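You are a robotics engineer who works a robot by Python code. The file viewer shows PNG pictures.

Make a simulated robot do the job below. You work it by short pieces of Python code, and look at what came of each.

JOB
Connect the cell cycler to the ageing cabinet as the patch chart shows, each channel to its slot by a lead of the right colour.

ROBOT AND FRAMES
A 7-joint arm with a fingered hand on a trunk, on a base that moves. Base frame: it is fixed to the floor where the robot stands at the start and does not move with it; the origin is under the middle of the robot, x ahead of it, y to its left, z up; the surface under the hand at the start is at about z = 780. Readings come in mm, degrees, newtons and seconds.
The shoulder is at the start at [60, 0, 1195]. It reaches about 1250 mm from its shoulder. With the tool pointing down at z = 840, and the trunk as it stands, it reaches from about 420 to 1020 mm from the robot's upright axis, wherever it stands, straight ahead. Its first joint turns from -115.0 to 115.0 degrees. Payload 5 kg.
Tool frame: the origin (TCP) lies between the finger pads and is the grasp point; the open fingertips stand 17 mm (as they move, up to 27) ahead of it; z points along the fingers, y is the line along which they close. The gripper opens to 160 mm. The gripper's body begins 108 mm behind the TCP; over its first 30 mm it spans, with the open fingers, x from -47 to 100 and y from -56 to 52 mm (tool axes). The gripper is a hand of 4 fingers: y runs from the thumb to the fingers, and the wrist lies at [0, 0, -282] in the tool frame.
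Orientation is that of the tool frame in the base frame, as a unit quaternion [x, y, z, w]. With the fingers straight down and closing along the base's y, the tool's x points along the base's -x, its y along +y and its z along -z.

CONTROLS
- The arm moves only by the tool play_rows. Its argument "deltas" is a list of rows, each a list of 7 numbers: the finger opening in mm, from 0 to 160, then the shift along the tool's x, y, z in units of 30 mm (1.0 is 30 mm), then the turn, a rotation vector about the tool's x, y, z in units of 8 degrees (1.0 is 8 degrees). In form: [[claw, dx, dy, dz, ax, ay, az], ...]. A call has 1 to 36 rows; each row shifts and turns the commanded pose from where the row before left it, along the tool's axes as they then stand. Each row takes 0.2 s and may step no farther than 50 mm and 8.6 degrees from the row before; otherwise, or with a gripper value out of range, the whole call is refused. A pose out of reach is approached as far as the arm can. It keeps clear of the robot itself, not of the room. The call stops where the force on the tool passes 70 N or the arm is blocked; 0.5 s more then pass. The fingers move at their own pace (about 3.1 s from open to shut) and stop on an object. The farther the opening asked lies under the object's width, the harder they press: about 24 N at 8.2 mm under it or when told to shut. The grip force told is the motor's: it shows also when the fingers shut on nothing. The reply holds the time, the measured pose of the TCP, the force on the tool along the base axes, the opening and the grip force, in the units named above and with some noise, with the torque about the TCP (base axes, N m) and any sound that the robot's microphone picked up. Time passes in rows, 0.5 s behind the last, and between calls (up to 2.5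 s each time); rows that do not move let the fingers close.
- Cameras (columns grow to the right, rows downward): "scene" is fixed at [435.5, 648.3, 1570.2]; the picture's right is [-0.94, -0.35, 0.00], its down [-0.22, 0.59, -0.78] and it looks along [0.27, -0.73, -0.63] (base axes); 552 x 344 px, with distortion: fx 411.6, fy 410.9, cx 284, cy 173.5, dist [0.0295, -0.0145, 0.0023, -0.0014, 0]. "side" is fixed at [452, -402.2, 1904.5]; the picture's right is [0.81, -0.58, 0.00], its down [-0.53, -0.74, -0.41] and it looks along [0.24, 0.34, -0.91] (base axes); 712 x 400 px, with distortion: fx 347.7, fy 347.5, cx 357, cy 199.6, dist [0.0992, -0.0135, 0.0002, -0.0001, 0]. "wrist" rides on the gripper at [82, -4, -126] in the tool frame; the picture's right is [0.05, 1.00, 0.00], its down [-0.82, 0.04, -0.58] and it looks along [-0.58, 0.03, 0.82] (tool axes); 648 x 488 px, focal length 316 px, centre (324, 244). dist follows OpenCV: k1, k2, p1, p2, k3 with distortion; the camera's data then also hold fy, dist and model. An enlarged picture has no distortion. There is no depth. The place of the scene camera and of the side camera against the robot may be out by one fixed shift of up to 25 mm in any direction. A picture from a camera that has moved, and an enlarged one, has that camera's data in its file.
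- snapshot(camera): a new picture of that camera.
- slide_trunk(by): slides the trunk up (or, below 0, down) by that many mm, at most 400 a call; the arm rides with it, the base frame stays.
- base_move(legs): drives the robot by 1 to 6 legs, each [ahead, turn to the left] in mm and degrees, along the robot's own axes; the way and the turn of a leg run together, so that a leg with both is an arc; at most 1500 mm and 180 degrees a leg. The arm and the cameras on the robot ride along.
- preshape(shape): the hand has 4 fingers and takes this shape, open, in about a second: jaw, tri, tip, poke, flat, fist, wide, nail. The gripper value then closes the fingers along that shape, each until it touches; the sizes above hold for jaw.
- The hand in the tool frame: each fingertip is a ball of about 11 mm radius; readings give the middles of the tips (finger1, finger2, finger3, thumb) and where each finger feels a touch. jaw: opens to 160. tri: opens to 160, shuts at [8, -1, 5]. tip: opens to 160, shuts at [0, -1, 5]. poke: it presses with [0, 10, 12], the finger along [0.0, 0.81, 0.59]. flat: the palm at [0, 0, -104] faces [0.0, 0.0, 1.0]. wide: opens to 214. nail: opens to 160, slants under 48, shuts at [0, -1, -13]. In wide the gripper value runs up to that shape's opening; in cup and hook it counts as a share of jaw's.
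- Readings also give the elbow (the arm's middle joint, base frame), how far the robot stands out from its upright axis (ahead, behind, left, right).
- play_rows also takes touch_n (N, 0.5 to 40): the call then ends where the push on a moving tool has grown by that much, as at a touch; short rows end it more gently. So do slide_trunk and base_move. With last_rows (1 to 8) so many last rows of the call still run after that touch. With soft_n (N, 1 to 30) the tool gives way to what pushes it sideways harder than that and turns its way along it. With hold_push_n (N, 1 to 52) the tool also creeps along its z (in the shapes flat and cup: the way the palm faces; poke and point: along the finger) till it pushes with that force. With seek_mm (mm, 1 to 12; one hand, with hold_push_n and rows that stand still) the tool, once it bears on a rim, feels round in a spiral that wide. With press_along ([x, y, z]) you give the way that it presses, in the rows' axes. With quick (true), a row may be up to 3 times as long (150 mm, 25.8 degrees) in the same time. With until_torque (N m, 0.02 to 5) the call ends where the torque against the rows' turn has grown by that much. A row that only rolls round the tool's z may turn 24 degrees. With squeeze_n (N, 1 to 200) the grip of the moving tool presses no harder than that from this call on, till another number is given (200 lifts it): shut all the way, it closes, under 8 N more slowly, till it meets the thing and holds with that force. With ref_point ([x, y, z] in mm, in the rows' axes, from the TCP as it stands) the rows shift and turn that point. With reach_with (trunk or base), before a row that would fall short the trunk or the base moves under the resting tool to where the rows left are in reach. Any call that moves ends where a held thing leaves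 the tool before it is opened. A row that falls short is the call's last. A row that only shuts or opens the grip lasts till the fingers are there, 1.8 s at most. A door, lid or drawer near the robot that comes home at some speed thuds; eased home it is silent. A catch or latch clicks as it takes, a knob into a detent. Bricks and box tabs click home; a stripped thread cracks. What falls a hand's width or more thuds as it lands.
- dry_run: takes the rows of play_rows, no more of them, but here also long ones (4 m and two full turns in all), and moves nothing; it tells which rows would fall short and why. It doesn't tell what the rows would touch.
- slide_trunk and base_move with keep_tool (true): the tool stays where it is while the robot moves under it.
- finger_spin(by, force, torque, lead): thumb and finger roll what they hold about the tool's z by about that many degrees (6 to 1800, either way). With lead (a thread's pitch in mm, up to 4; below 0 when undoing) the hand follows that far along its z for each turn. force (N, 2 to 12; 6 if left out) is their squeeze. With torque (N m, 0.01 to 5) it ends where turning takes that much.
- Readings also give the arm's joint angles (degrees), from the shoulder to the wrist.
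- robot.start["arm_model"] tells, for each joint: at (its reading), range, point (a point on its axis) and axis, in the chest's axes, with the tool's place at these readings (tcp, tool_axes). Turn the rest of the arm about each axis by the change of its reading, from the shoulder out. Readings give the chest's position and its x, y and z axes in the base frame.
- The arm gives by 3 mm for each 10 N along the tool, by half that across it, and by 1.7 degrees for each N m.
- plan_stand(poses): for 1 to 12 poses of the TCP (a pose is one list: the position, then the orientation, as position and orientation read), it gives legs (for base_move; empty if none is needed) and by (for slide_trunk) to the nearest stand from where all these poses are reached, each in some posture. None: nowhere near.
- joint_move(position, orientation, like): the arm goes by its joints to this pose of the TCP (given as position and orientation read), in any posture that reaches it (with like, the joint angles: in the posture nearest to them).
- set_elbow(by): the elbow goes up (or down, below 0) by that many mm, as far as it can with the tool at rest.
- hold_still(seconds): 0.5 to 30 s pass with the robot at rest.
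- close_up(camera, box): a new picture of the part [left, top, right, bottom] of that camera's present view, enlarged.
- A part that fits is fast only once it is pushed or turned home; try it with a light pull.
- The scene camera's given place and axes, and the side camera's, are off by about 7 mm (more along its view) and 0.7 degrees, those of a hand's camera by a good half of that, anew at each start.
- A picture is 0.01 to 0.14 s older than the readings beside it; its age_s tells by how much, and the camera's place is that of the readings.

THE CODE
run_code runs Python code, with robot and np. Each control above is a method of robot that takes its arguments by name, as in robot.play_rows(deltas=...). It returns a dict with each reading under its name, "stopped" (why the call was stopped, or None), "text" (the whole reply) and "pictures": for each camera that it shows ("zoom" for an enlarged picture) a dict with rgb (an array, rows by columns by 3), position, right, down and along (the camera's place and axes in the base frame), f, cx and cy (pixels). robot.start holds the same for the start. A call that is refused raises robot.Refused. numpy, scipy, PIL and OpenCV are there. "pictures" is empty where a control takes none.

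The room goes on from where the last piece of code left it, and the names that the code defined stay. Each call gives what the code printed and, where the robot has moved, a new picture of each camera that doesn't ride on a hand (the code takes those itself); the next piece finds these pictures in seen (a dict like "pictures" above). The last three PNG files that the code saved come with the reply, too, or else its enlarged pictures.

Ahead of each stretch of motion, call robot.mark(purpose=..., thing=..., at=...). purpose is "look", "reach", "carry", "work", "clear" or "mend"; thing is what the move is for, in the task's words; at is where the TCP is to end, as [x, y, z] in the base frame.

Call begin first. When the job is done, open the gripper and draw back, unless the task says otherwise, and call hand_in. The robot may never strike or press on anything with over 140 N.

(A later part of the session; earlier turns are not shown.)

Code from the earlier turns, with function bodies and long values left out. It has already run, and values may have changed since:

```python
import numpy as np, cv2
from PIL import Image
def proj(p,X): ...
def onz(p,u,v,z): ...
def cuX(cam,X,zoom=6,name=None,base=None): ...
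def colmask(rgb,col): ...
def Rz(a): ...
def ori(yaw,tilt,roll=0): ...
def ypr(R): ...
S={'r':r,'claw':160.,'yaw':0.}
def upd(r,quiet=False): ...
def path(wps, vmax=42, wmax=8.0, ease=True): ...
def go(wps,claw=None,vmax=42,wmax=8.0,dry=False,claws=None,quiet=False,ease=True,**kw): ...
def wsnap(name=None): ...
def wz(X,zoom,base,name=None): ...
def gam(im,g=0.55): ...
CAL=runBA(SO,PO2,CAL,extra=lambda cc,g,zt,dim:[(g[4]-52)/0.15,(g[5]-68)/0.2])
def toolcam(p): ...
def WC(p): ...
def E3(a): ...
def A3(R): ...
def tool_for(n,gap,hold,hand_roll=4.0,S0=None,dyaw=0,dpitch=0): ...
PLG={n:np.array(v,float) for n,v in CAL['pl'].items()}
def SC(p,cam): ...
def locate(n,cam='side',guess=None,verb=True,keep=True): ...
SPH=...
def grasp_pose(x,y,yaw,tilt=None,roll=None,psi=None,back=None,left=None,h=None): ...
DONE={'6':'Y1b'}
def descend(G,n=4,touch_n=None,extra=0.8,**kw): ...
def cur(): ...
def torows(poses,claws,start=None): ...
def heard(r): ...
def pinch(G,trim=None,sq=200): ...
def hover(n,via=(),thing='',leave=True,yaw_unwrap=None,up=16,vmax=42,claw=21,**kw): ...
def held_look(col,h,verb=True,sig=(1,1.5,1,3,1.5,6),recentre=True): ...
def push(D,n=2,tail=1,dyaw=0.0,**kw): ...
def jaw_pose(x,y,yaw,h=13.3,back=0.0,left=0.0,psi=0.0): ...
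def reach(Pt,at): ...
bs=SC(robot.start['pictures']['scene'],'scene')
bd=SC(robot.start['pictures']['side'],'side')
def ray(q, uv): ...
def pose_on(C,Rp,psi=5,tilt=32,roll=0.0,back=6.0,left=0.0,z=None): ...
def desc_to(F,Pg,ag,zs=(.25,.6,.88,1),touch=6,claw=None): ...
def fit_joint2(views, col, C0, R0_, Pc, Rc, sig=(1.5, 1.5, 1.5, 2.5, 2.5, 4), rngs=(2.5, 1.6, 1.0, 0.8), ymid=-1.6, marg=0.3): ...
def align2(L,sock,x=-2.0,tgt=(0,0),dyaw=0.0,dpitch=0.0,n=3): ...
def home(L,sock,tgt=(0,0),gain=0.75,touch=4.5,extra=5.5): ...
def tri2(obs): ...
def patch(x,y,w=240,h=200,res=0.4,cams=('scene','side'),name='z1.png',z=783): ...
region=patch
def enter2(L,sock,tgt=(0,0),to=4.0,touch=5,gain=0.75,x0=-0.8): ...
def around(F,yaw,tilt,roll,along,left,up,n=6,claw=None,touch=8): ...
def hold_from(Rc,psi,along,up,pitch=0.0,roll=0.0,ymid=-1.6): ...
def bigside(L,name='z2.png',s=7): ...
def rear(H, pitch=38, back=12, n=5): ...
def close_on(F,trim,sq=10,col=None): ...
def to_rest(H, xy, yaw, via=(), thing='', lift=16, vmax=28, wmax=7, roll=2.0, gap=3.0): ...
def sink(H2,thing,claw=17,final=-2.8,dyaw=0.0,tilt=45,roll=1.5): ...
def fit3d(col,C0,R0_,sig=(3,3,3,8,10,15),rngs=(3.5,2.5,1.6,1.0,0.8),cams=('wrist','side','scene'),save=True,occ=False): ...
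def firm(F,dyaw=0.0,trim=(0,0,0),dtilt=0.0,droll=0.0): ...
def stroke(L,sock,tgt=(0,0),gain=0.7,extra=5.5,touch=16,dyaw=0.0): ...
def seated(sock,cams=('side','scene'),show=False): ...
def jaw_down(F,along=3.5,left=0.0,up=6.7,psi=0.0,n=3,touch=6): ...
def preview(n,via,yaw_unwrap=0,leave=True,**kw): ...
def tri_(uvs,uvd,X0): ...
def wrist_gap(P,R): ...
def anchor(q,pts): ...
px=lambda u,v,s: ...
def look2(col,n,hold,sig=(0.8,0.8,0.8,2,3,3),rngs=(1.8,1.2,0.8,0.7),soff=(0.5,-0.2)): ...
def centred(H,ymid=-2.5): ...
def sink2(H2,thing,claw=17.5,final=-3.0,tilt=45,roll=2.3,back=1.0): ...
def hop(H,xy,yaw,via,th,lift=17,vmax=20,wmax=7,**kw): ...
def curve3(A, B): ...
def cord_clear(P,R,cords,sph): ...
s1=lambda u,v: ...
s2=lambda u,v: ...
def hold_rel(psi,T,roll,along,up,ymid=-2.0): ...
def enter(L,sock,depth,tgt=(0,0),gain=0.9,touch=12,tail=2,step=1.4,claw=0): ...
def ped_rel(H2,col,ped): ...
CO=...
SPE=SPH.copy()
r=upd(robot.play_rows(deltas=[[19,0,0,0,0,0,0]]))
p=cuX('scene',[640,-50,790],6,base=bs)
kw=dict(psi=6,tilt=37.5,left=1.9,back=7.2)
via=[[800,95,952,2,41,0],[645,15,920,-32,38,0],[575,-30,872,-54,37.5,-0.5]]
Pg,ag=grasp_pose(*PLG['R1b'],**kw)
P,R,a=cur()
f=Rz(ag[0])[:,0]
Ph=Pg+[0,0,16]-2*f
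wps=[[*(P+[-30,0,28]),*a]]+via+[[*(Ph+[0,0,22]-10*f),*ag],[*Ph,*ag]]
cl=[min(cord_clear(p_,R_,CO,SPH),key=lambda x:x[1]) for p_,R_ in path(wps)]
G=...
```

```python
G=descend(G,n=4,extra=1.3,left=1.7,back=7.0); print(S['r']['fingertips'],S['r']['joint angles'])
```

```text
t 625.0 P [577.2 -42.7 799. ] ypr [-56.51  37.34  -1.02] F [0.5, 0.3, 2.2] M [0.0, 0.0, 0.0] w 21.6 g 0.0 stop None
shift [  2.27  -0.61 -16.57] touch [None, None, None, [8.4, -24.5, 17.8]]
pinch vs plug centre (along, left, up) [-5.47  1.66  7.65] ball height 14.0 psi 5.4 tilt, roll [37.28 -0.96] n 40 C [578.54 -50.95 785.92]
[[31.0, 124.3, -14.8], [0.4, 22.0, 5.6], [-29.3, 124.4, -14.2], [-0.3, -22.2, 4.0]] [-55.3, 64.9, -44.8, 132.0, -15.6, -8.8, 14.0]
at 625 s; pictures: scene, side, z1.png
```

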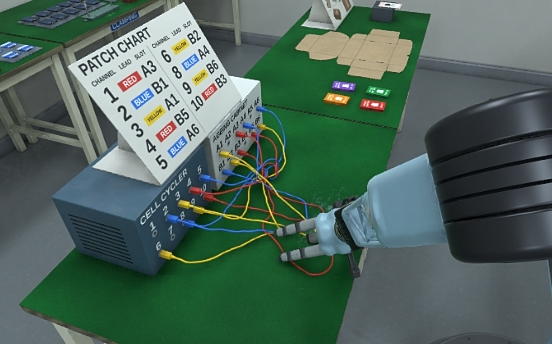

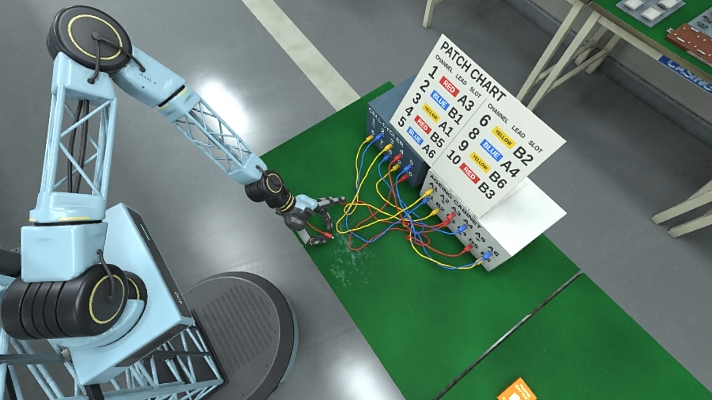

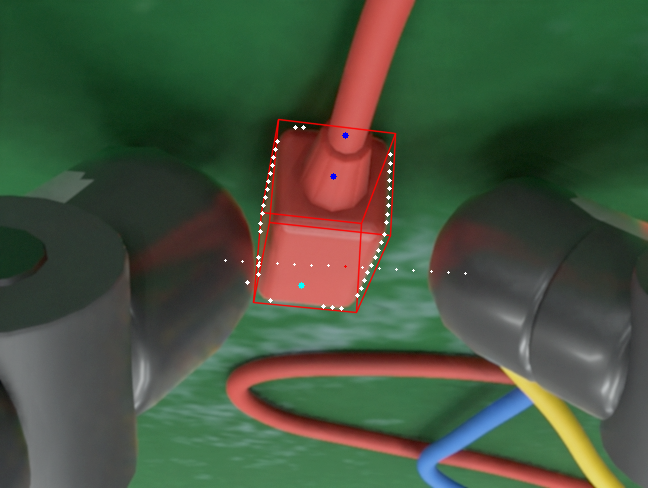

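```python
H=pinch(G,(-1.0,-0.6,0.0),sq=10)
region(630,-40,w=150,h=130,res=0.25,name='z2.png')
```

```text
t 626.7 P [577.8 -40.2 799.3] ypr [-56.42  37.16  -0.46] F [2.2, 1.7, 2.4] M [0.26, -0.22, 0.03] w 10.9 g 9.8 stop None
[[30.5, 119.7, -11.2], [-0.2, 12.4, 4.5], [-29.5, 113.0, -5.1], [-0.1, -18.7, 4.0]] [[36.2, 120.2, -5.0], [1.4, 4.7, 5.1], None, [1.3, -9.1, 5.4]]
held: pinch vs plug [-6.5   1.91  7.45] plug ypr [-60.75   0.08   4.67] psi 4.5 edge offsets thumb/finger 1.71 0.48 n 19
at 627 s; pictures: scene, side, z1.png, z2.png
```

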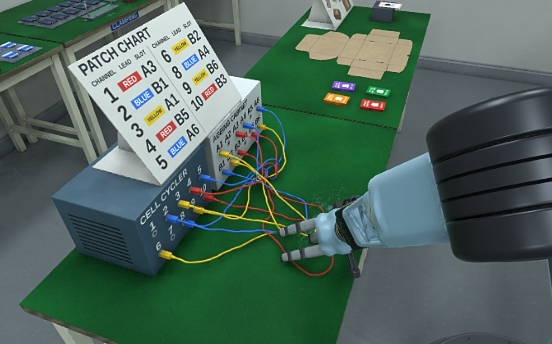

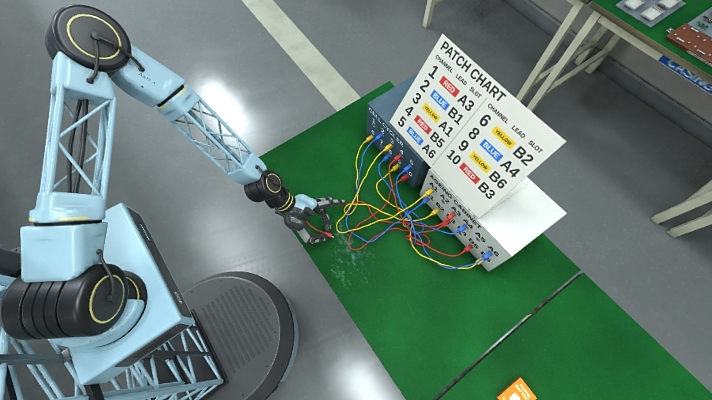

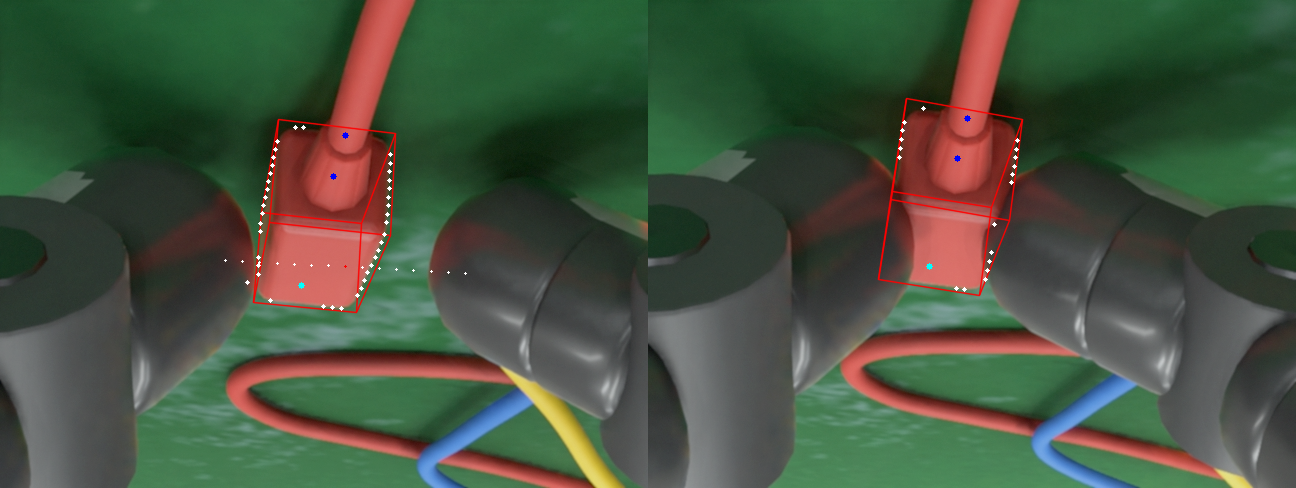

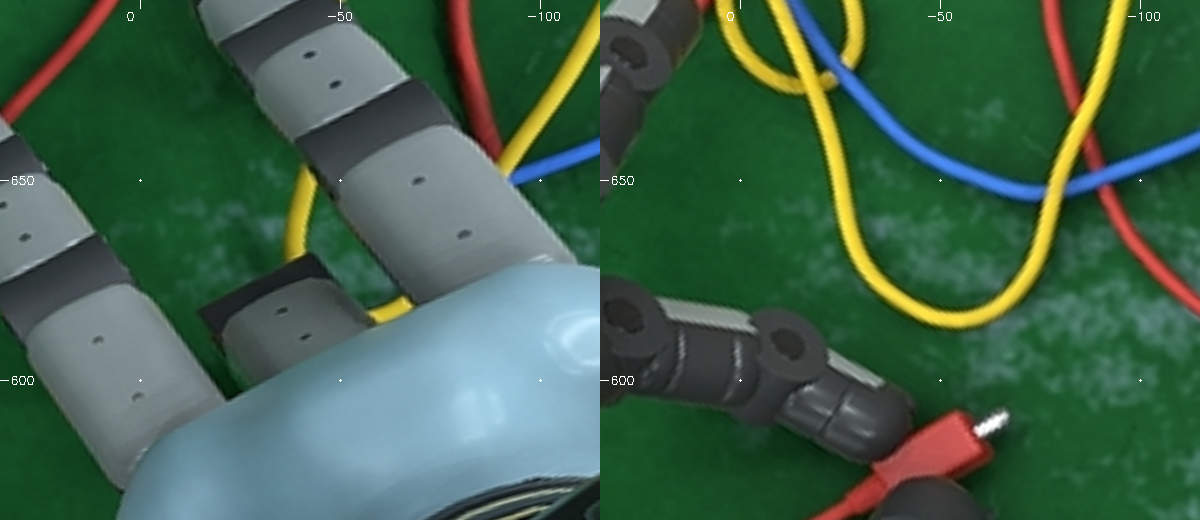

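```python
Hc=centred(H,ymid=-3.0); hold=Hc['hold']; xy=np.array([615.4,-50.0]); yaw=-18
Rt=E3([yaw,0,0])@hold[1].T; at=ypr(Rt); at[2]=0.3; Rt=ori(*at)
c=hold[0]+hold[1][:,0]*(-5.5); Pt=np.array([xy[0],xy[1],CAL['zt']+10.3+4.0])-Rt@c; print(Pt,at)
P,R,a=cur()
wps=[[*(P+[0,0,15]),*a],[598,-47,818,-35,at[1],0],[*(Pt+[9,-3,10]),*at],[*Pt,*at]]
t,n=go(wps,dry=True,vmax=18,wmax=6); print(t[:100],n)
print([min(cord_clear(p_,R_,CO,SPE),key=lambda x:x[1]) for p_,R_ in path(wps,18,6)])
if t.startswith('every'):
    robot.mark(purpose='carry',thing='red lead plug for channel 1',at=[float(x) for x in Pt])
    r=go(wps,vmax=18,wmax=6); print(r['fingertips'],r.get('touch'),r['joint angles'])
    H2=held_look('R',hold,recentre=False,sig=(0.7,0.7,0.9,2,2,3)); H2['pt']=H2['C']+H2['Rp'][:,0]*(-5.5); print(H2['pt'])
    Image.fromarray(np.hstack([H2['im'],H2['raw']])).save('z1.png')
    p=cuX('side',[620,-50,790],6,base=bd); q=SC(p,'side'); im=cv2.resize(p['rgb'],None,fx=4,fy=4,interpolation=cv2.INTER_CUBIC); u,v_=(proj(q,np.array([618,-50,790.]))*4).astype(int)
    Image.fromarray(im[v_-350:v_+350,u-450:u+450]).save('z2.png')
```

```text
[612.16 -46.32 806.89] [-13.55  37.16   0.3 ]
every row is in reach
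fingertips at the last pose, as now bent (base frame): [[608.0, 78.0, 800.0],  11
[('R1', -2.9, 6), ('R1', 1.4, 6), ('R1', 2.2, 6), ('R1', 2.2, 6), ('R1', 2.5, 6), ('R1', 2.5, 6), ('R1', 2.6, 6), ('R1', 2.5, 6), ('R1', 2.5, 6), ('R1', -3.0, 6), ('R1', -5.7, 6)]
t 629.4 P [612.3 -45.5 810.5] ypr [-14.34  37.53   1.73] F [6.8, -3.4, 7.8] M [0.62, -0.25, -0.72] w 9.0 g 10.6 stop None
[[29.4, 95.1, 3.6], [0.0, 12.6, 5.3], [-30.1, 94.6, 3.5], [-0.1, -18.7, 4.0]] [None, [1.3, 5.1, 5.6], None, [2.2, -8.2, 7.2]] [-52.5, 75.6, -55.8, 139.2, -27.2, -55.9, -8.6]
held: pinch vs plug [-6.55  1.7   7.94] plug ypr [-18.47  -0.31   7.23] psi 4.3 edge offsets thumb/finger 2.20 0.97 n 19
[615.69 -48.2  796.97]
at 629 s; pictures: scene, side, z1.png, z2.png
```

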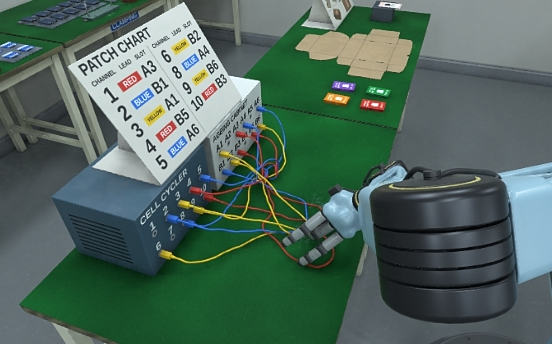

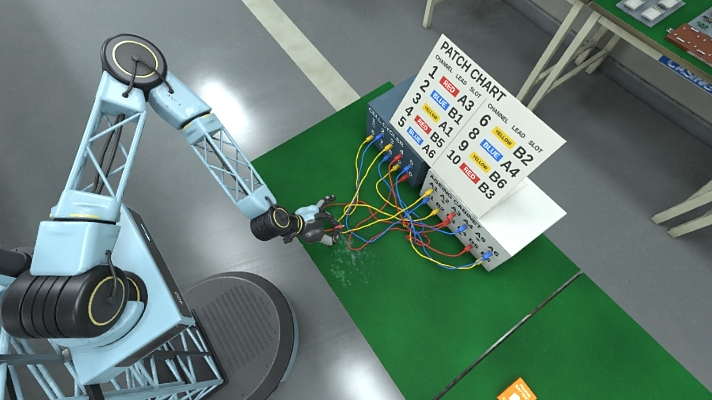

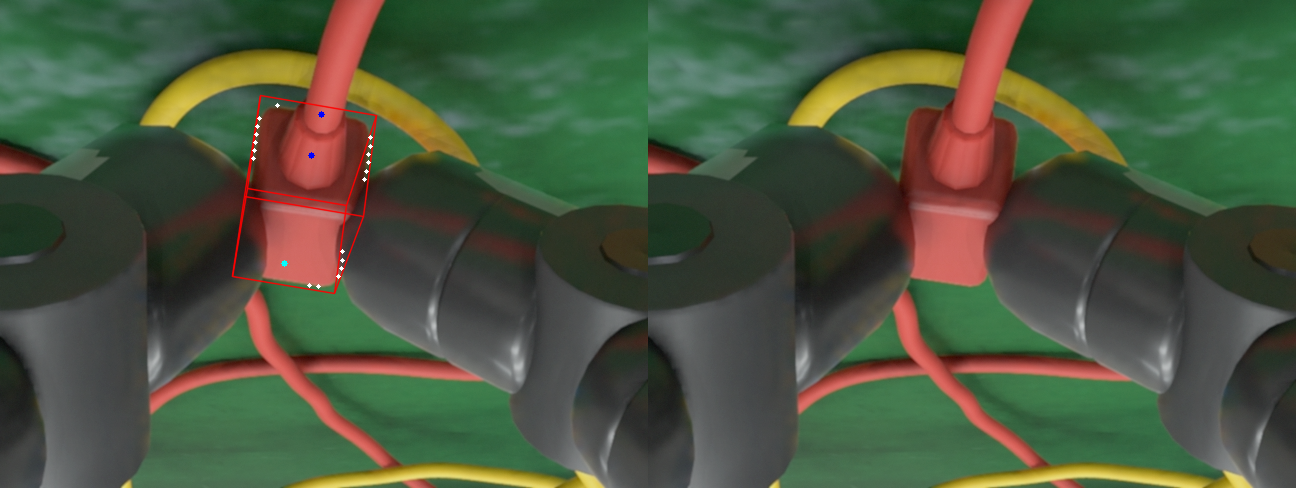

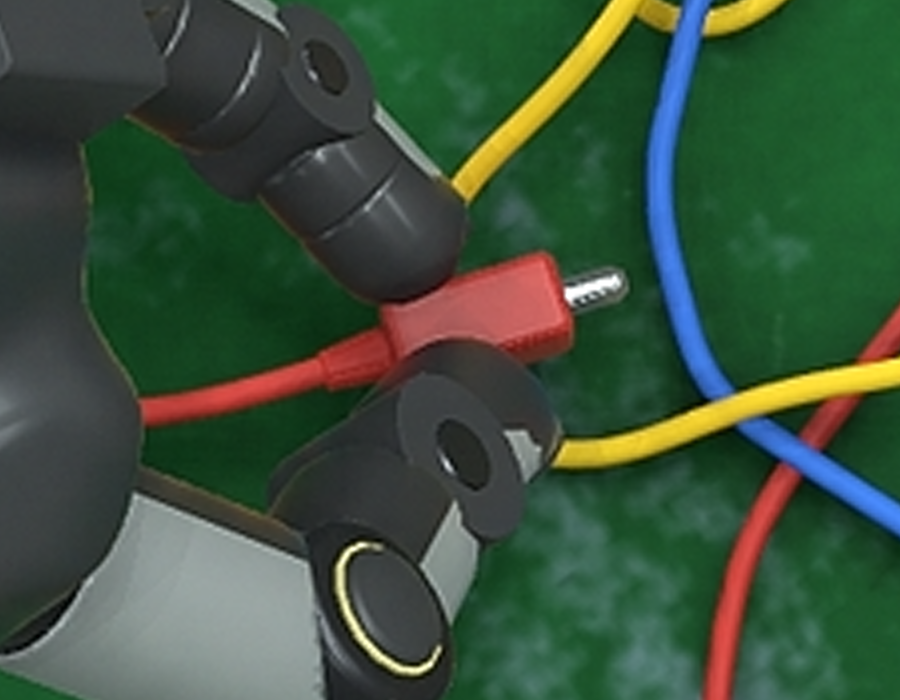

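```python
wp=wsnap(); Pc,Rc=toolcam(wp); a1=wz(np.array([615,-50,785.]),4,wp); q=WC(a1)
m=colmask(a1['rgb'],'Y'); print(m.dtype,m.shape)
C=Pc+Rc@H2['hold'][0]; Rp=Rc@H2['hold'][1]; Rw=Rz(A3(Rp)[0]); pt=C+Rp[:,0]*(-5.5); print('pt',pt)
im=a1['rgb'].copy()
for u in range(160,480,30):
    col=np.where(m[:330,u]>0.5)[0]
    if len(col)>8:
        v_=(col.min()+col.max())/2; cv2.circle(im,(u,int(v_)),3,(0,0,255),-1)
        print(u,v_,col.max()-col.min(),[ (Rw.T@(onz(q,u,v_,z)-pt))[:2].round(1).tolist() for z in (782,783.2)])
Image.fromarray(im).save('z1.png')
p=cuX('scene',[615,30,790],6,base=bs); Image.fromarray(cv2.resize(gam(p['rgb'],.8),None,fx=1.6,fy=1.6,interpolation=cv2.INTER_CUBIC)).save('z2.png')
```

```text
float32 (488, 648)
pt [615.69 -48.2  796.97]
at 629 s; pictures: z1.png, z2.png
```

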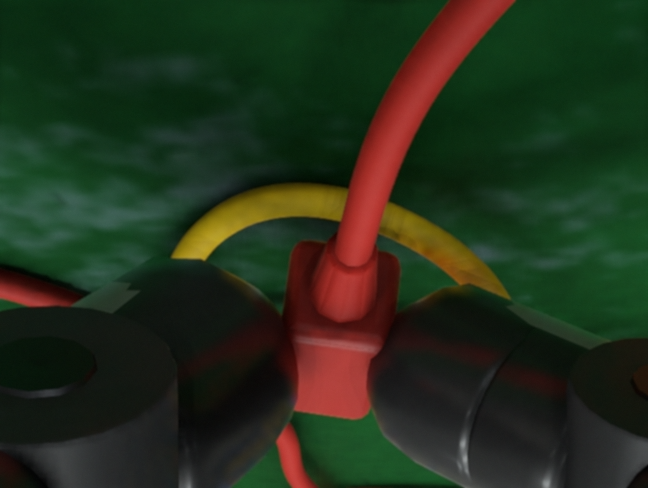

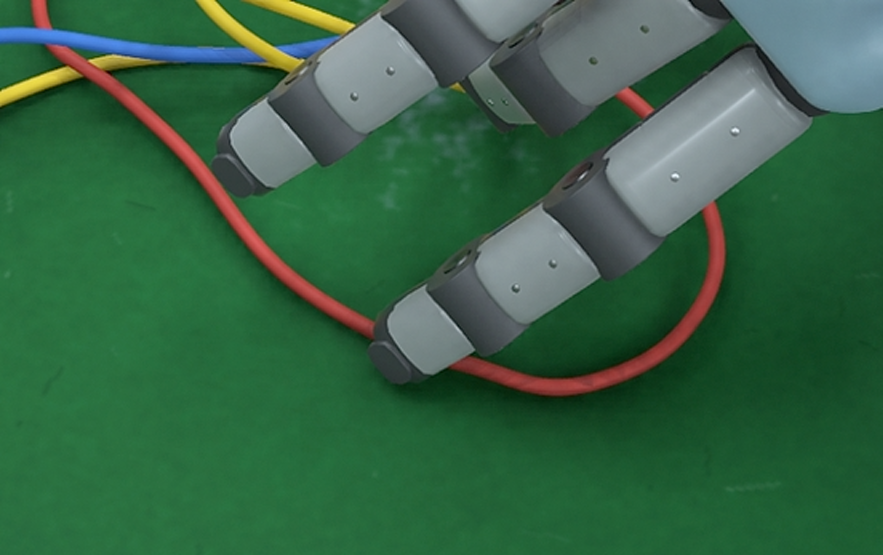

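```python
for uv in [(190,248),(220,218),(260,203),(300,200),(335,203),(400,224),(440,248),(480,280)]:
    print(uv,[ (Rw.T@(onz(q,*uv,z)-pt))[:2].round(1).tolist() for z in (781,782,783,785)],onz(q,*uv,782)[:2].round(1))
print(q['position'])
# the side camera's view of the same strand
p=cuX('side',[620,-50,790],6,base=bd); qs=SC(p,'side'); u0,v0=(proj(qs,np.array([618,-50,790.]))*4).astype(int)
for uv in [(462,190),(520,135),(580,70),(560,455),(620,448),(700,420)]:
    print(uv,onz(qs,(uv[0]+u0-450-1.5)/4,(uv[1]+v0-350-1.5)/4,783.2)[:2].round(1))
Fs=fit3d('R',C,Rp,sig=(2,2,1.5,2,2,3),occ=True,cams=('side',)); print(Fs['C']-C)
```

```text
(190, 248) [[16.3, -18.0], [14.3, -18.0], [12.3, -17.9], [8.3, -17.8]] [623.5 -69.8]
(220, 218) [[7.4, -14.2], [5.5, -14.2], [3.6, -14.2], [-0.1, -14.1]] [616.4 -63.4]
(260, 203) [[2.9, -9.3], [1.0, -9.3], [-0.8, -9.4], [-4.4, -9.5]] [613.7 -57.4]
(300, 200) [[1.5, -4.4], [-0.3, -4.5], [-2.1, -4.6], [-5.7, -4.9]] [614.  -52.4]
(335, 203) [[1.7, -0.0], [-0.1, -0.2], [-1.9, -0.4], [-5.5, -0.7]] [615.5 -48.4]
(400, 224) [[6.1, 8.8], [4.2, 8.5], [2.4, 8.2], [-1.4, 7.6]] [622.4 -41.5]
(440, 248) [[12.1, 15.1], [10.1, 14.7], [8.2, 14.4], [4.3, 13.6]] [629.9 -37.4]
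(480, 280) [[21.0, 22.5], [19.0, 22.0], [16.9, 21.5], [12.8, 20.6]] [640.6 -33.3]
[480.36 -17.41 858.35]
(462, 190) [634.4 -28. ]
(520, 135) [646.1 -25.9]
(580, 70) [659.  -22.6]
(560, 455) [622.8 -69.8]
(620, 448) [630.5 -74. ]
(700, 420) [642.2 -77.3]
C [622.14 -50.85 796.93] ypr [-18.62   0.04   7.26] edges [22] fit [ 1.46 -0.48 -0.02 -0.19  0.33  0.03]
[ 1.23 -0.91 -0.07]
at 629 s; pictures: z1.png
```

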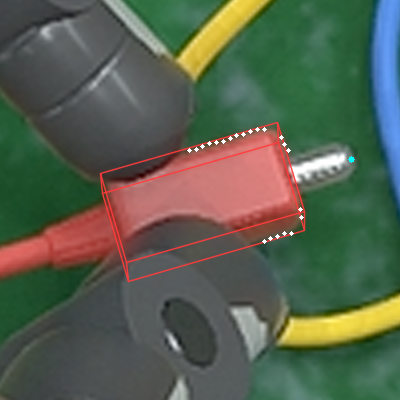

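```python
hold=H2['hold']; Pcmd,Rcmd=Pt.copy(),Rt.copy()
an=np.array([-14.0,26.5,3.6]); Rn=ori(*an); Rpn=Rn@hold[1]; print(A3(Rpn))
B=pt+Rw@[0,-1.8,0]; B[2]=785.4
Cn=B-Rpn@[-6.3,0,-6.35]; Pn=Cn-Rn@hold[0]; print(Pn,Pn-Pc,'finger1 z',(Pn+Rn@[29.4,95.1,3.6])[2],'now',(Pc+Rc@[29.4,95.1,3.6])[2],'nose',(Cn+Rpn@[13.15,-6.75,-6.35])[2])
a0=ypr(Rcmd); ps=[]
for k,kz in ((0.45,-0.25),(0.85,0.1),(1,0.65),(1,1)):
    ps.append((Pcmd+(Pn-Pcmd)*[k,k,kz],ori(*(a0+(an-a0)*k))))
robot.mark(purpose='carry',thing='red lead plug for channel 1',at=[float(x) for x in Pn])
r=upd(robot.play_rows(deltas=torows(ps,[0]*4,(Pcmd,Rcmd)))); print(r['fingertips'],r.get('touch'))
H3=held_look('R',hold,recentre=False,sig=(0.7,0.7,0.9,2,2,3)); print('bottom point',H3['C']+H3['Rp']@[-6.3,0,-6.35],'target',B)
Image.fromarray(np.hstack([H3['im'],H3['raw']])).save('z1.png')
```

```text
[-17.64  10.87   8.09]
[615.42 -49.54 804.12] [ 3.26 -4.12 -4.94] finger1 z 793.783816546355 now 791.538338533086 nose 780.7994971372376
t 630.7 P [614.5 -48.2 805.1] ypr [-13.61  26.46   3.92] F [-0.6, 0.2, 0.4] M [0.02, 0.0, 0.03] w 8.8 g 4.4 stop None
[[30.1, 97.8, 3.0], [0.0, 12.6, 5.3], [-29.2, 98.5, 3.3], [-0.1, -18.7, 4.0]] [None, [0.9, 4.8, 6.9], None, [1.7, -7.8, 8.3]]
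held: pinch vs plug [-6.38  1.57  8.41] plug ypr [-16.95   9.7    8.87] psi 3.3 edge offsets thumb/finger 2.66 1.44 n 18
bottom point [613.56 -49.26 783.97] target [615.12 -49.91 785.4 ]
at 631 s; pictures: scene, side, z1.png
```

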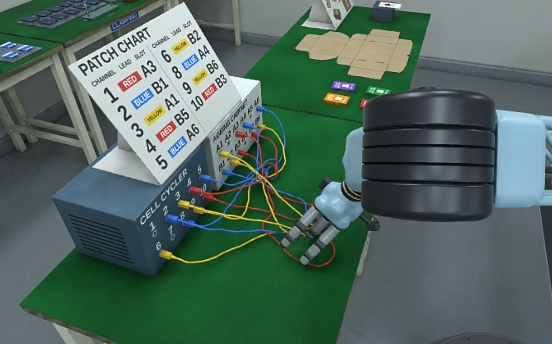

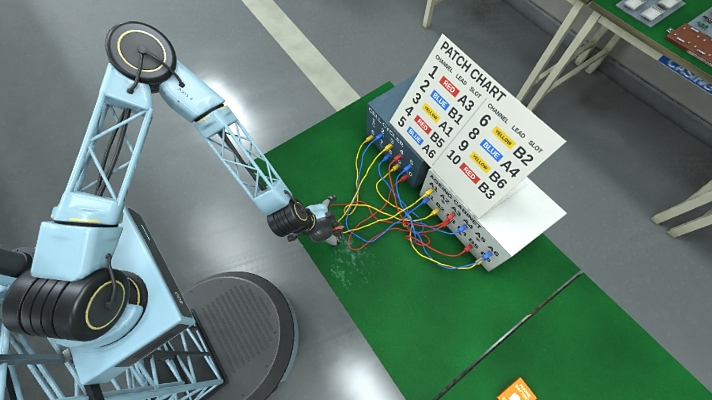

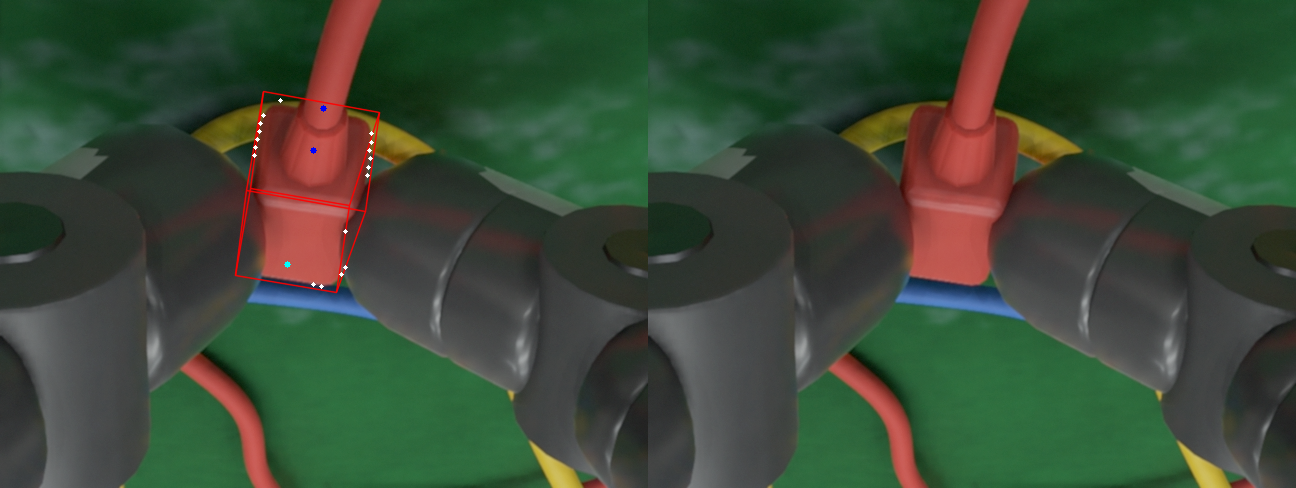

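```python
robot.mark(purpose='work',thing='red lead plug for channel 1',at=[614.0,-49.0,799.5])
r=upd(robot.play_rows(deltas=[[20.5,0,0,0,0,0,0]])); S['claw']=20.5; print(r['fingertips'],r.get('touch'))
F=fit3d('R',H3['C'],E3([-19,8,3]),sig=(2.5,2.5,1.2,8,5,5),occ=False,cams=('wrist','side'))
pin=F['Pc']+F['Rc']@[0,-1.2,5]; print(F['Rp'].T@(pin-F['C']),ypr(F['Rp'].T@F['Rc']))
```

```text
t 631.6 P [614.6 -48.2 805.1] ypr [-13.61  26.46   3.92] F [0.0, 0.3, 0.4] M [0.03, 0.02, 0.02] w 20.3 g 0.0 stop None
[[30.3, 124.8, -14.6], [0.4, 21.1, 5.8], [-30.0, 124.7, -14.2], [-0.8, -23.3, 3.9]] None
C [618.93 -54.45 790.99] ypr [-22.09   4.77   0.78] edges [36, 50] fit [-0.79 -2.34  1.94 -2.91 -3.37 -1.79]
[-4.96  2.44  7.22] [ 8.69 31.21  2.23]
at 632 s; pictures: scene, side, z1.png
```

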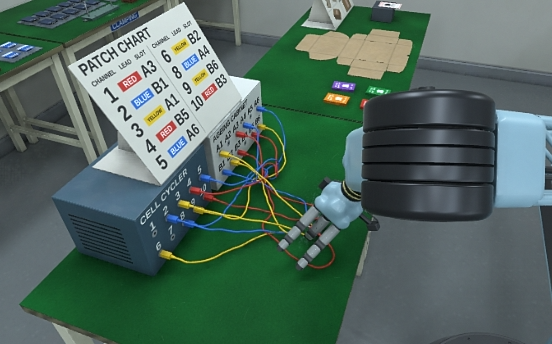

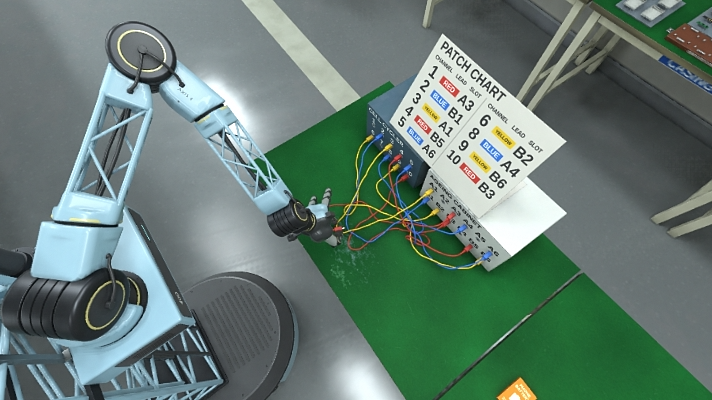

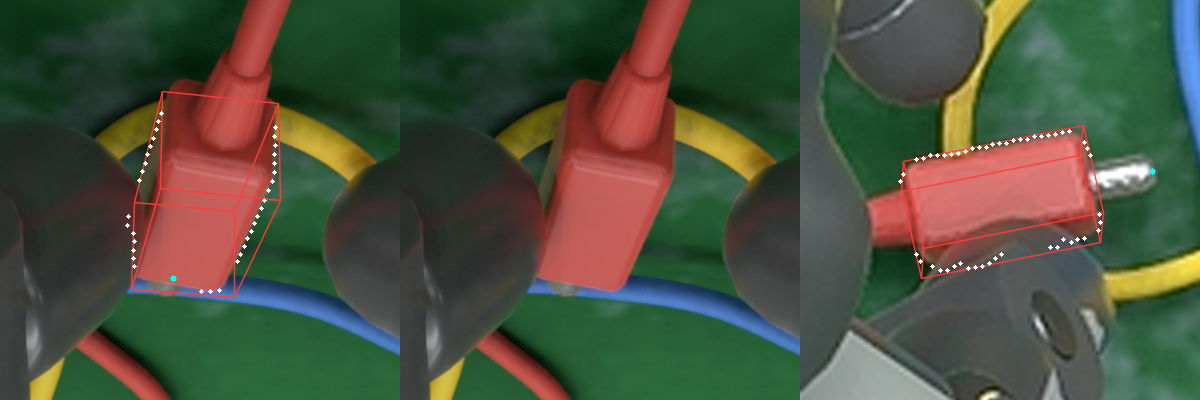

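```python
best=None
for cams in (('wrist',),('wrist','side')):
    F=fit3d('R',np.array([618.0,-53.5,790.3]),E3([-23,-1,5]),sig=(1.5,1.5,1.0,3,3,3),rngs=(2.0,1.5,1.0,0.8),occ=True,cams=cams)
    pin=F['Pc']+F['Rc']@[0,-1.2,5]; print(F['Rp'].T@(pin-F['C']),ypr(F['Rp'].T@F['Rc']))
    if cams==('wrist',): Fw=F; Image.open('z1.png').save('z2.png')
```

```text
C [618.25 -54.58 789.8 ] ypr [-24.92  -2.1    7.65] edges [20] fit [ 0.64 -0.94 -0.43 -1.82 -1.27  2.62]
[-3.56  3.7   8.56] [11.1  23.06 -3.39]
C [619.09 -54.24 790.  ] ypr [-21.52  -0.38   4.44] edges [17, 17] fit [ 1.28 -0.28 -0.3   1.42  0.75 -0.54]
[-4.33  2.79  8.48] [ 7.81 25.63 -0.63]
at 632 s; pictures: z2.png, z1.png
```

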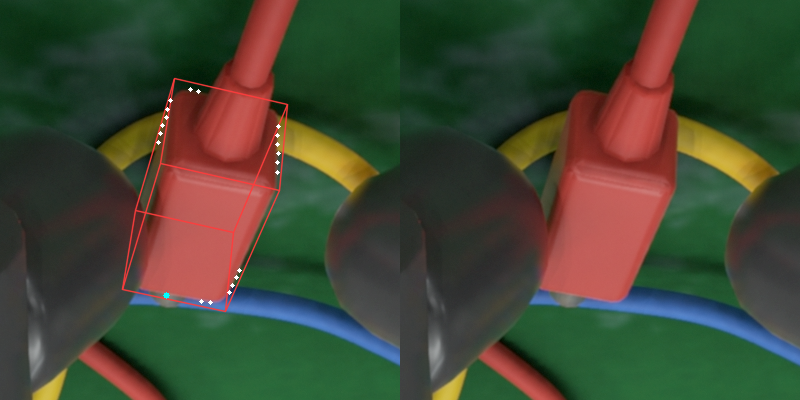

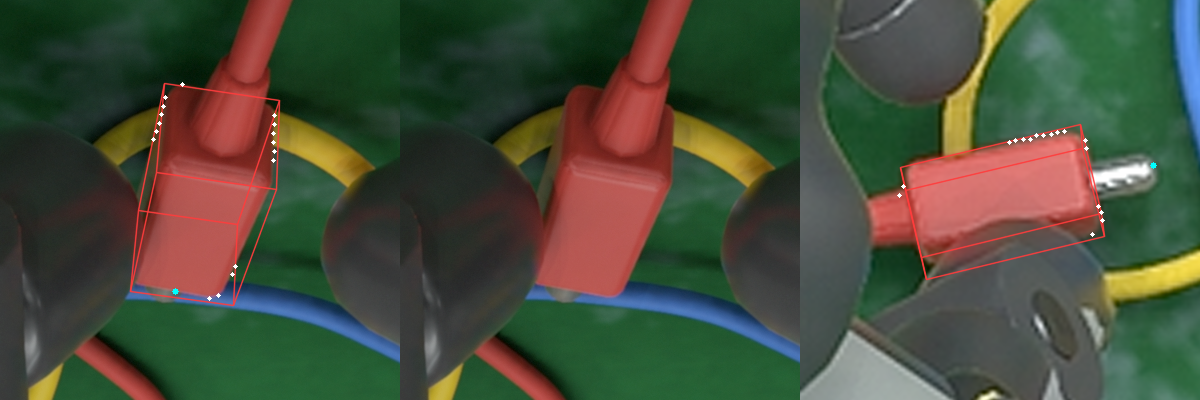

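```python
F=Fw; Pc,Rc=F['Pc'],F['Rc']; p0=Pc+Rc@[0,-1.2,5]; a0=ypr(Rc); an=np.array([-19.5,39,0.0])
D=Rz(-24.9)@np.array([-2.4,-1.6,-5.4]); ps=[]
for k,kxy,kz in ((0.45,0.8,0.08),(0.9,1,0.35),(1,1,0.75),(1,1,1)):
    R=ori(*(a0+(an-a0)*k)); ps.append((p0+D*[kxy,kxy,kz]-R@[0,-1.2,5],R))
r=upd(robot.play_rows(deltas=torows(ps,[20.5]*4,(Pc,Rc)),touch_n=8)); print(r['fingertips'],r.get('touch'))
F=fit3d('R',Fw['C'],E3([-25,-2,5]),sig=(1.8,1.8,1.2,4,4,4),rngs=(2.5,1.8,1.2,0.8),occ=False,cams=('wrist',))
pin=F['Pc']+F['Rc']@[0,-1.2,5]; print(F['Rp'].T@(pin-F['C']),ypr(F['Rp'].T@F['Rc']))
p=cuX('side',[620,-50,790],6,base=bd); q=SC(p,'side'); im=cv2.resize(p['rgb'],None,fx=4,fy=4,interpolation=cv2.INTER_CUBIC); u,v_=(proj(q,np.array([618,-52,790.]))*4).astype(int)
Image.fromarray(im[v_-250:v_+250,u-350:u+350]).save('z2.png')
```

```text
t 632.8 P [610.9 -48.5 799.5] ypr [-19.44  38.76  -0.12] F [0.0, 0.4, 4.1] M [-0.1, -0.03, 0.03] w 20.9 g 0.1 stop None
[[30.3, 124.8, -14.6], [0.4, 21.1, 5.8], [-29.3, 124.3, -15.0], [-0.8, -23.3, 3.9]] [None, None, None, [8.0, -24.6, 18.4]]
C [618.78 -53.46 789.79] ypr [-26.51  -2.68  -0.23] edges [38] fit [ 0.    1.24 -0.11 -1.44 -0.81 -5.28]
[-7.56 -0.58  4.94] [ 6.99 36.1   0.53]
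at 633 s; pictures: scene, side, z1.png, z2.png
```

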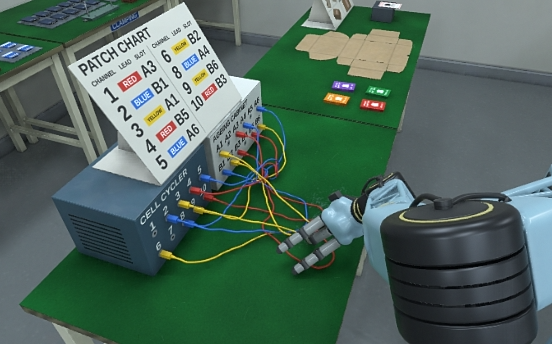

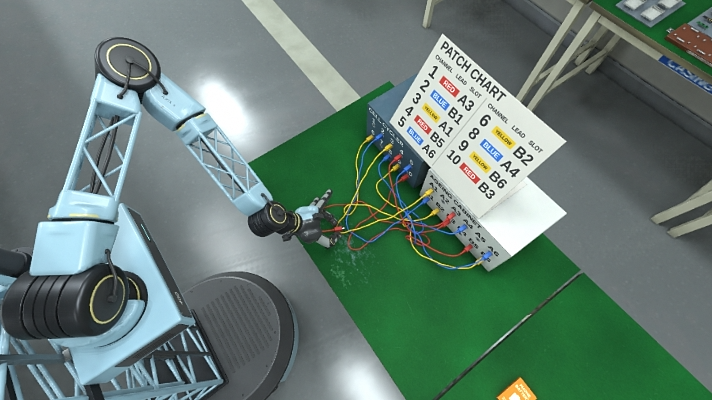

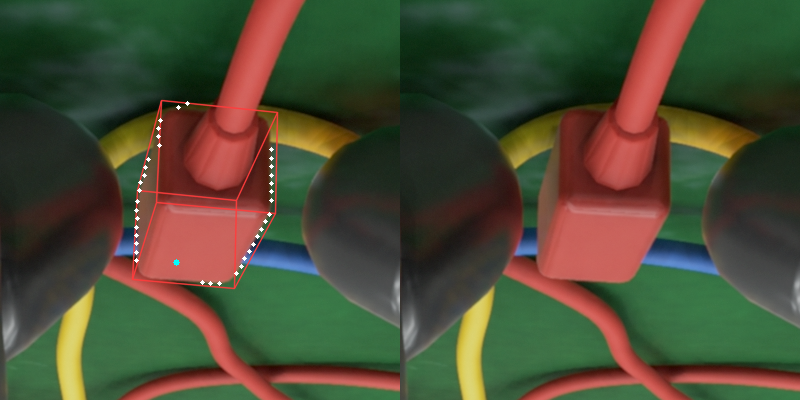

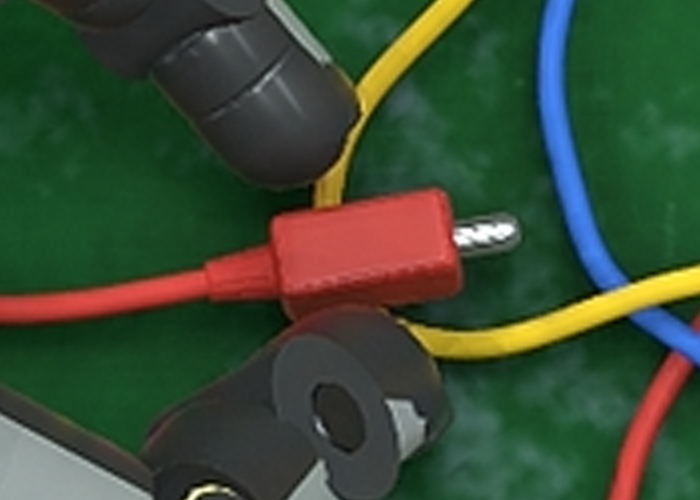

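```python
hold=firm(F,0.0,(1.4,2.2,0.1))
ft=np.array(S['r']['fingertips'])
Hh=held_look('R',hold_rel(5.5,37,0,-5.3,4.0,ymid=(ft[1,1]+ft[3,1])/2+0.4),recentre=False,sig=(1.0,0.6,1.2,2,2,3))
print(ypr(Hh['hold'][1].T)); Image.fromarray(np.hstack([Hh['im'],Hh['raw']])).save('z2.png')
```

```text
t 634.3 P [610.4 -48.1 799.9] ypr [-19.3   38.69   0.31] F [-0.9, 0.2, 5.4] M [0.21, -0.03, 0.03] w 5.4 g 23.7 stop None
[[30.5, 118.7, -9.4], [0.1, 13.2, 6.7], [-30.4, 108.5, -2.2], [0.0, -16.5, 4.5]] [[35.4, 118.9, -2.8], [0.0, 6.4, 4.7], None, [1.6, -9.6, 6.9]]
held: pinch vs plug [-5.69  0.72  3.95] plug ypr [-25.14  -1.95   1.  ] psi 5.8 edge offsets thumb/finger -2.32 -2.50 n 12
[ 5.78 36.77 -0.56]
at 634 s; pictures: scene, side, z2.png
```

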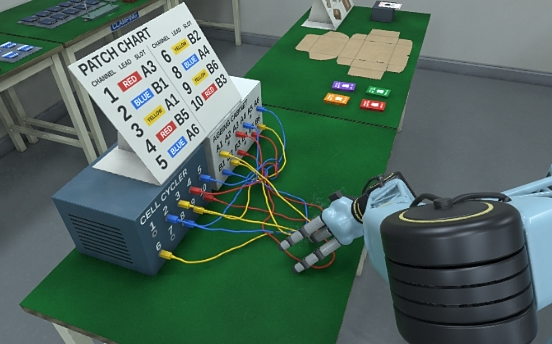

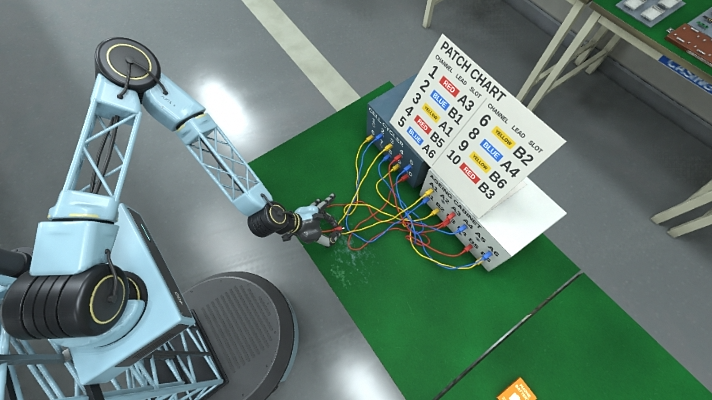

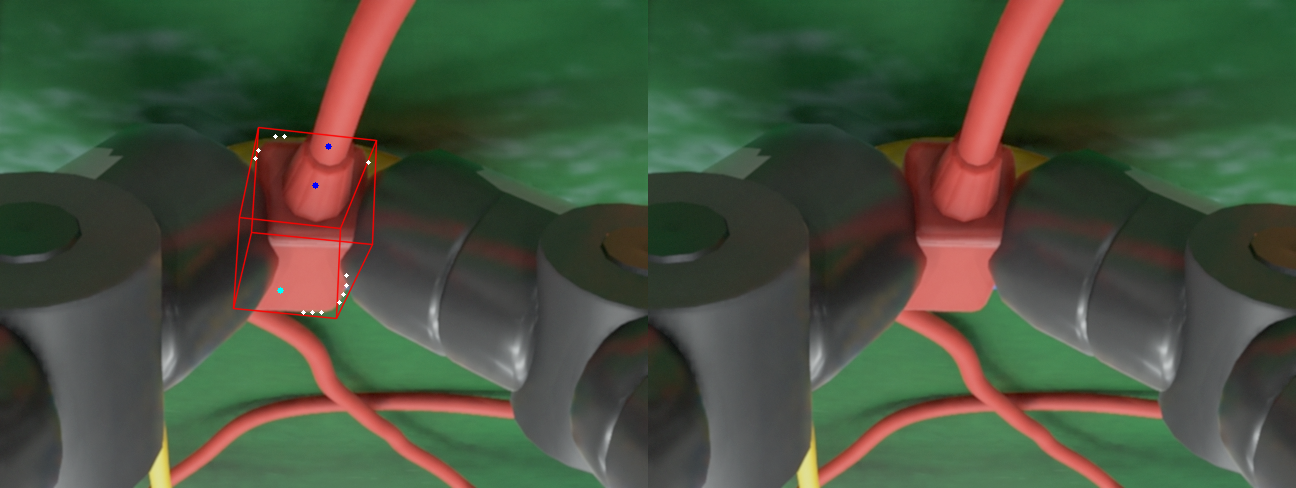

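```python
hold1=Hh['hold']
Pt,Rt=tool_for('1',7.5,hold1,hand_roll=0.5); at=ypr(Rt); print(Pt,at)
P,R,a=cur()
wps=[[*(P+[0,0,42]),*a],[622,12,908,-9,38,0.5],[712,122,938,1,37.5,0.5],[815,162,922,at[0],at[1],0.5],[*(Pt+[-26,0,7]),*at]]
t,n=go(wps,dry=True,vmax=32,wmax=7); print(t[:60],n)
cl=[min(cord_clear(p_,R_,{k:v for k,v in CO.items() if k!='R1'},SPE),key=lambda x:x[1]) for p_,R_ in path(wps,32,7)]; print(cl)
if t.startswith('every'):
    robot.mark(purpose='carry',thing='red lead plug to channel 1',at=[float(x) for x in Pt])
    r=go(wps,vmax=32,wmax=7,squeeze_n=200); print(r['fingertips'],r.get('touch'),r['joint angles'])
    Hh2=held_look('R',hold1,recentre=False,sig=(1.0,0.6,1.2,2,3,3)); print(ypr(Hh2['hold'][1].T)); Image.fromarray(np.hstack([Hh2['im'],Hh2['raw']])).save('z2.png')
    p=cuX('scene',[760,60,830],3.5,base=bs); Image.fromarray(cv2.resize(gam(p['rgb'],.8),None,fx=2,fy=2,interpolation=cv2.INTER_CUBIC)).save('z1.png')
```

```text
[888.15 166.36 898.71] [ 6.18 36.88  0.5 ]
every row is in reach
fingertips at the last pose, as now be 16
[('Y3l', 5.3, 3), ('Y3l', 28.0, 3), ('Y3l', 55.0, 3), ('Y3l', 78.7, 0), ('Y3l', 92.3, 0), ('Y3l', 102.1, 0), ('Y3l', 108.2, 0), ('Y3l', 112.1, 0), ('Y3l', 112.7, 0), ('Y3l', 110.0, 0), ('Bl1', 97.2, 0), ('Bl1', 78.3, 0), ('Bl1', 59.0, 0), ('Bl1', 42.3, 0), ('Bl1', 30.8, 0), ('Bl1', 25.0, 0)]
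t 638.0 P [860.9 165.9 906.5] ypr [ 6.02 36.94  0.65] F [0.1, 0.3, 0.1] M [0.01, -0.01, 0.0] w 5.7 g 10.6 stop None
[[29.6, 93.2, 5.1], [0.3, 13.7, 6.0], [-29.8, 101.5, 1.8], [0.2, -16.2, 3.8]] [None, [0.2, 6.3, 6.0], None, [0.2, -6.9, 5.8]] [-51.4, 62.3, -54.1, 105.1, -64.2, -32.8, 9.9]
held: pinch vs plug [-5.94  0.19  3.77] plug ypr [1.2  1.03 0.25] psi 5.0 edge offsets thumb/finger -2.64 -2.53 n 11
[ 4.96 38.    0.38]
at 638 s; pictures: scene, side, z2.png, z1.png
```

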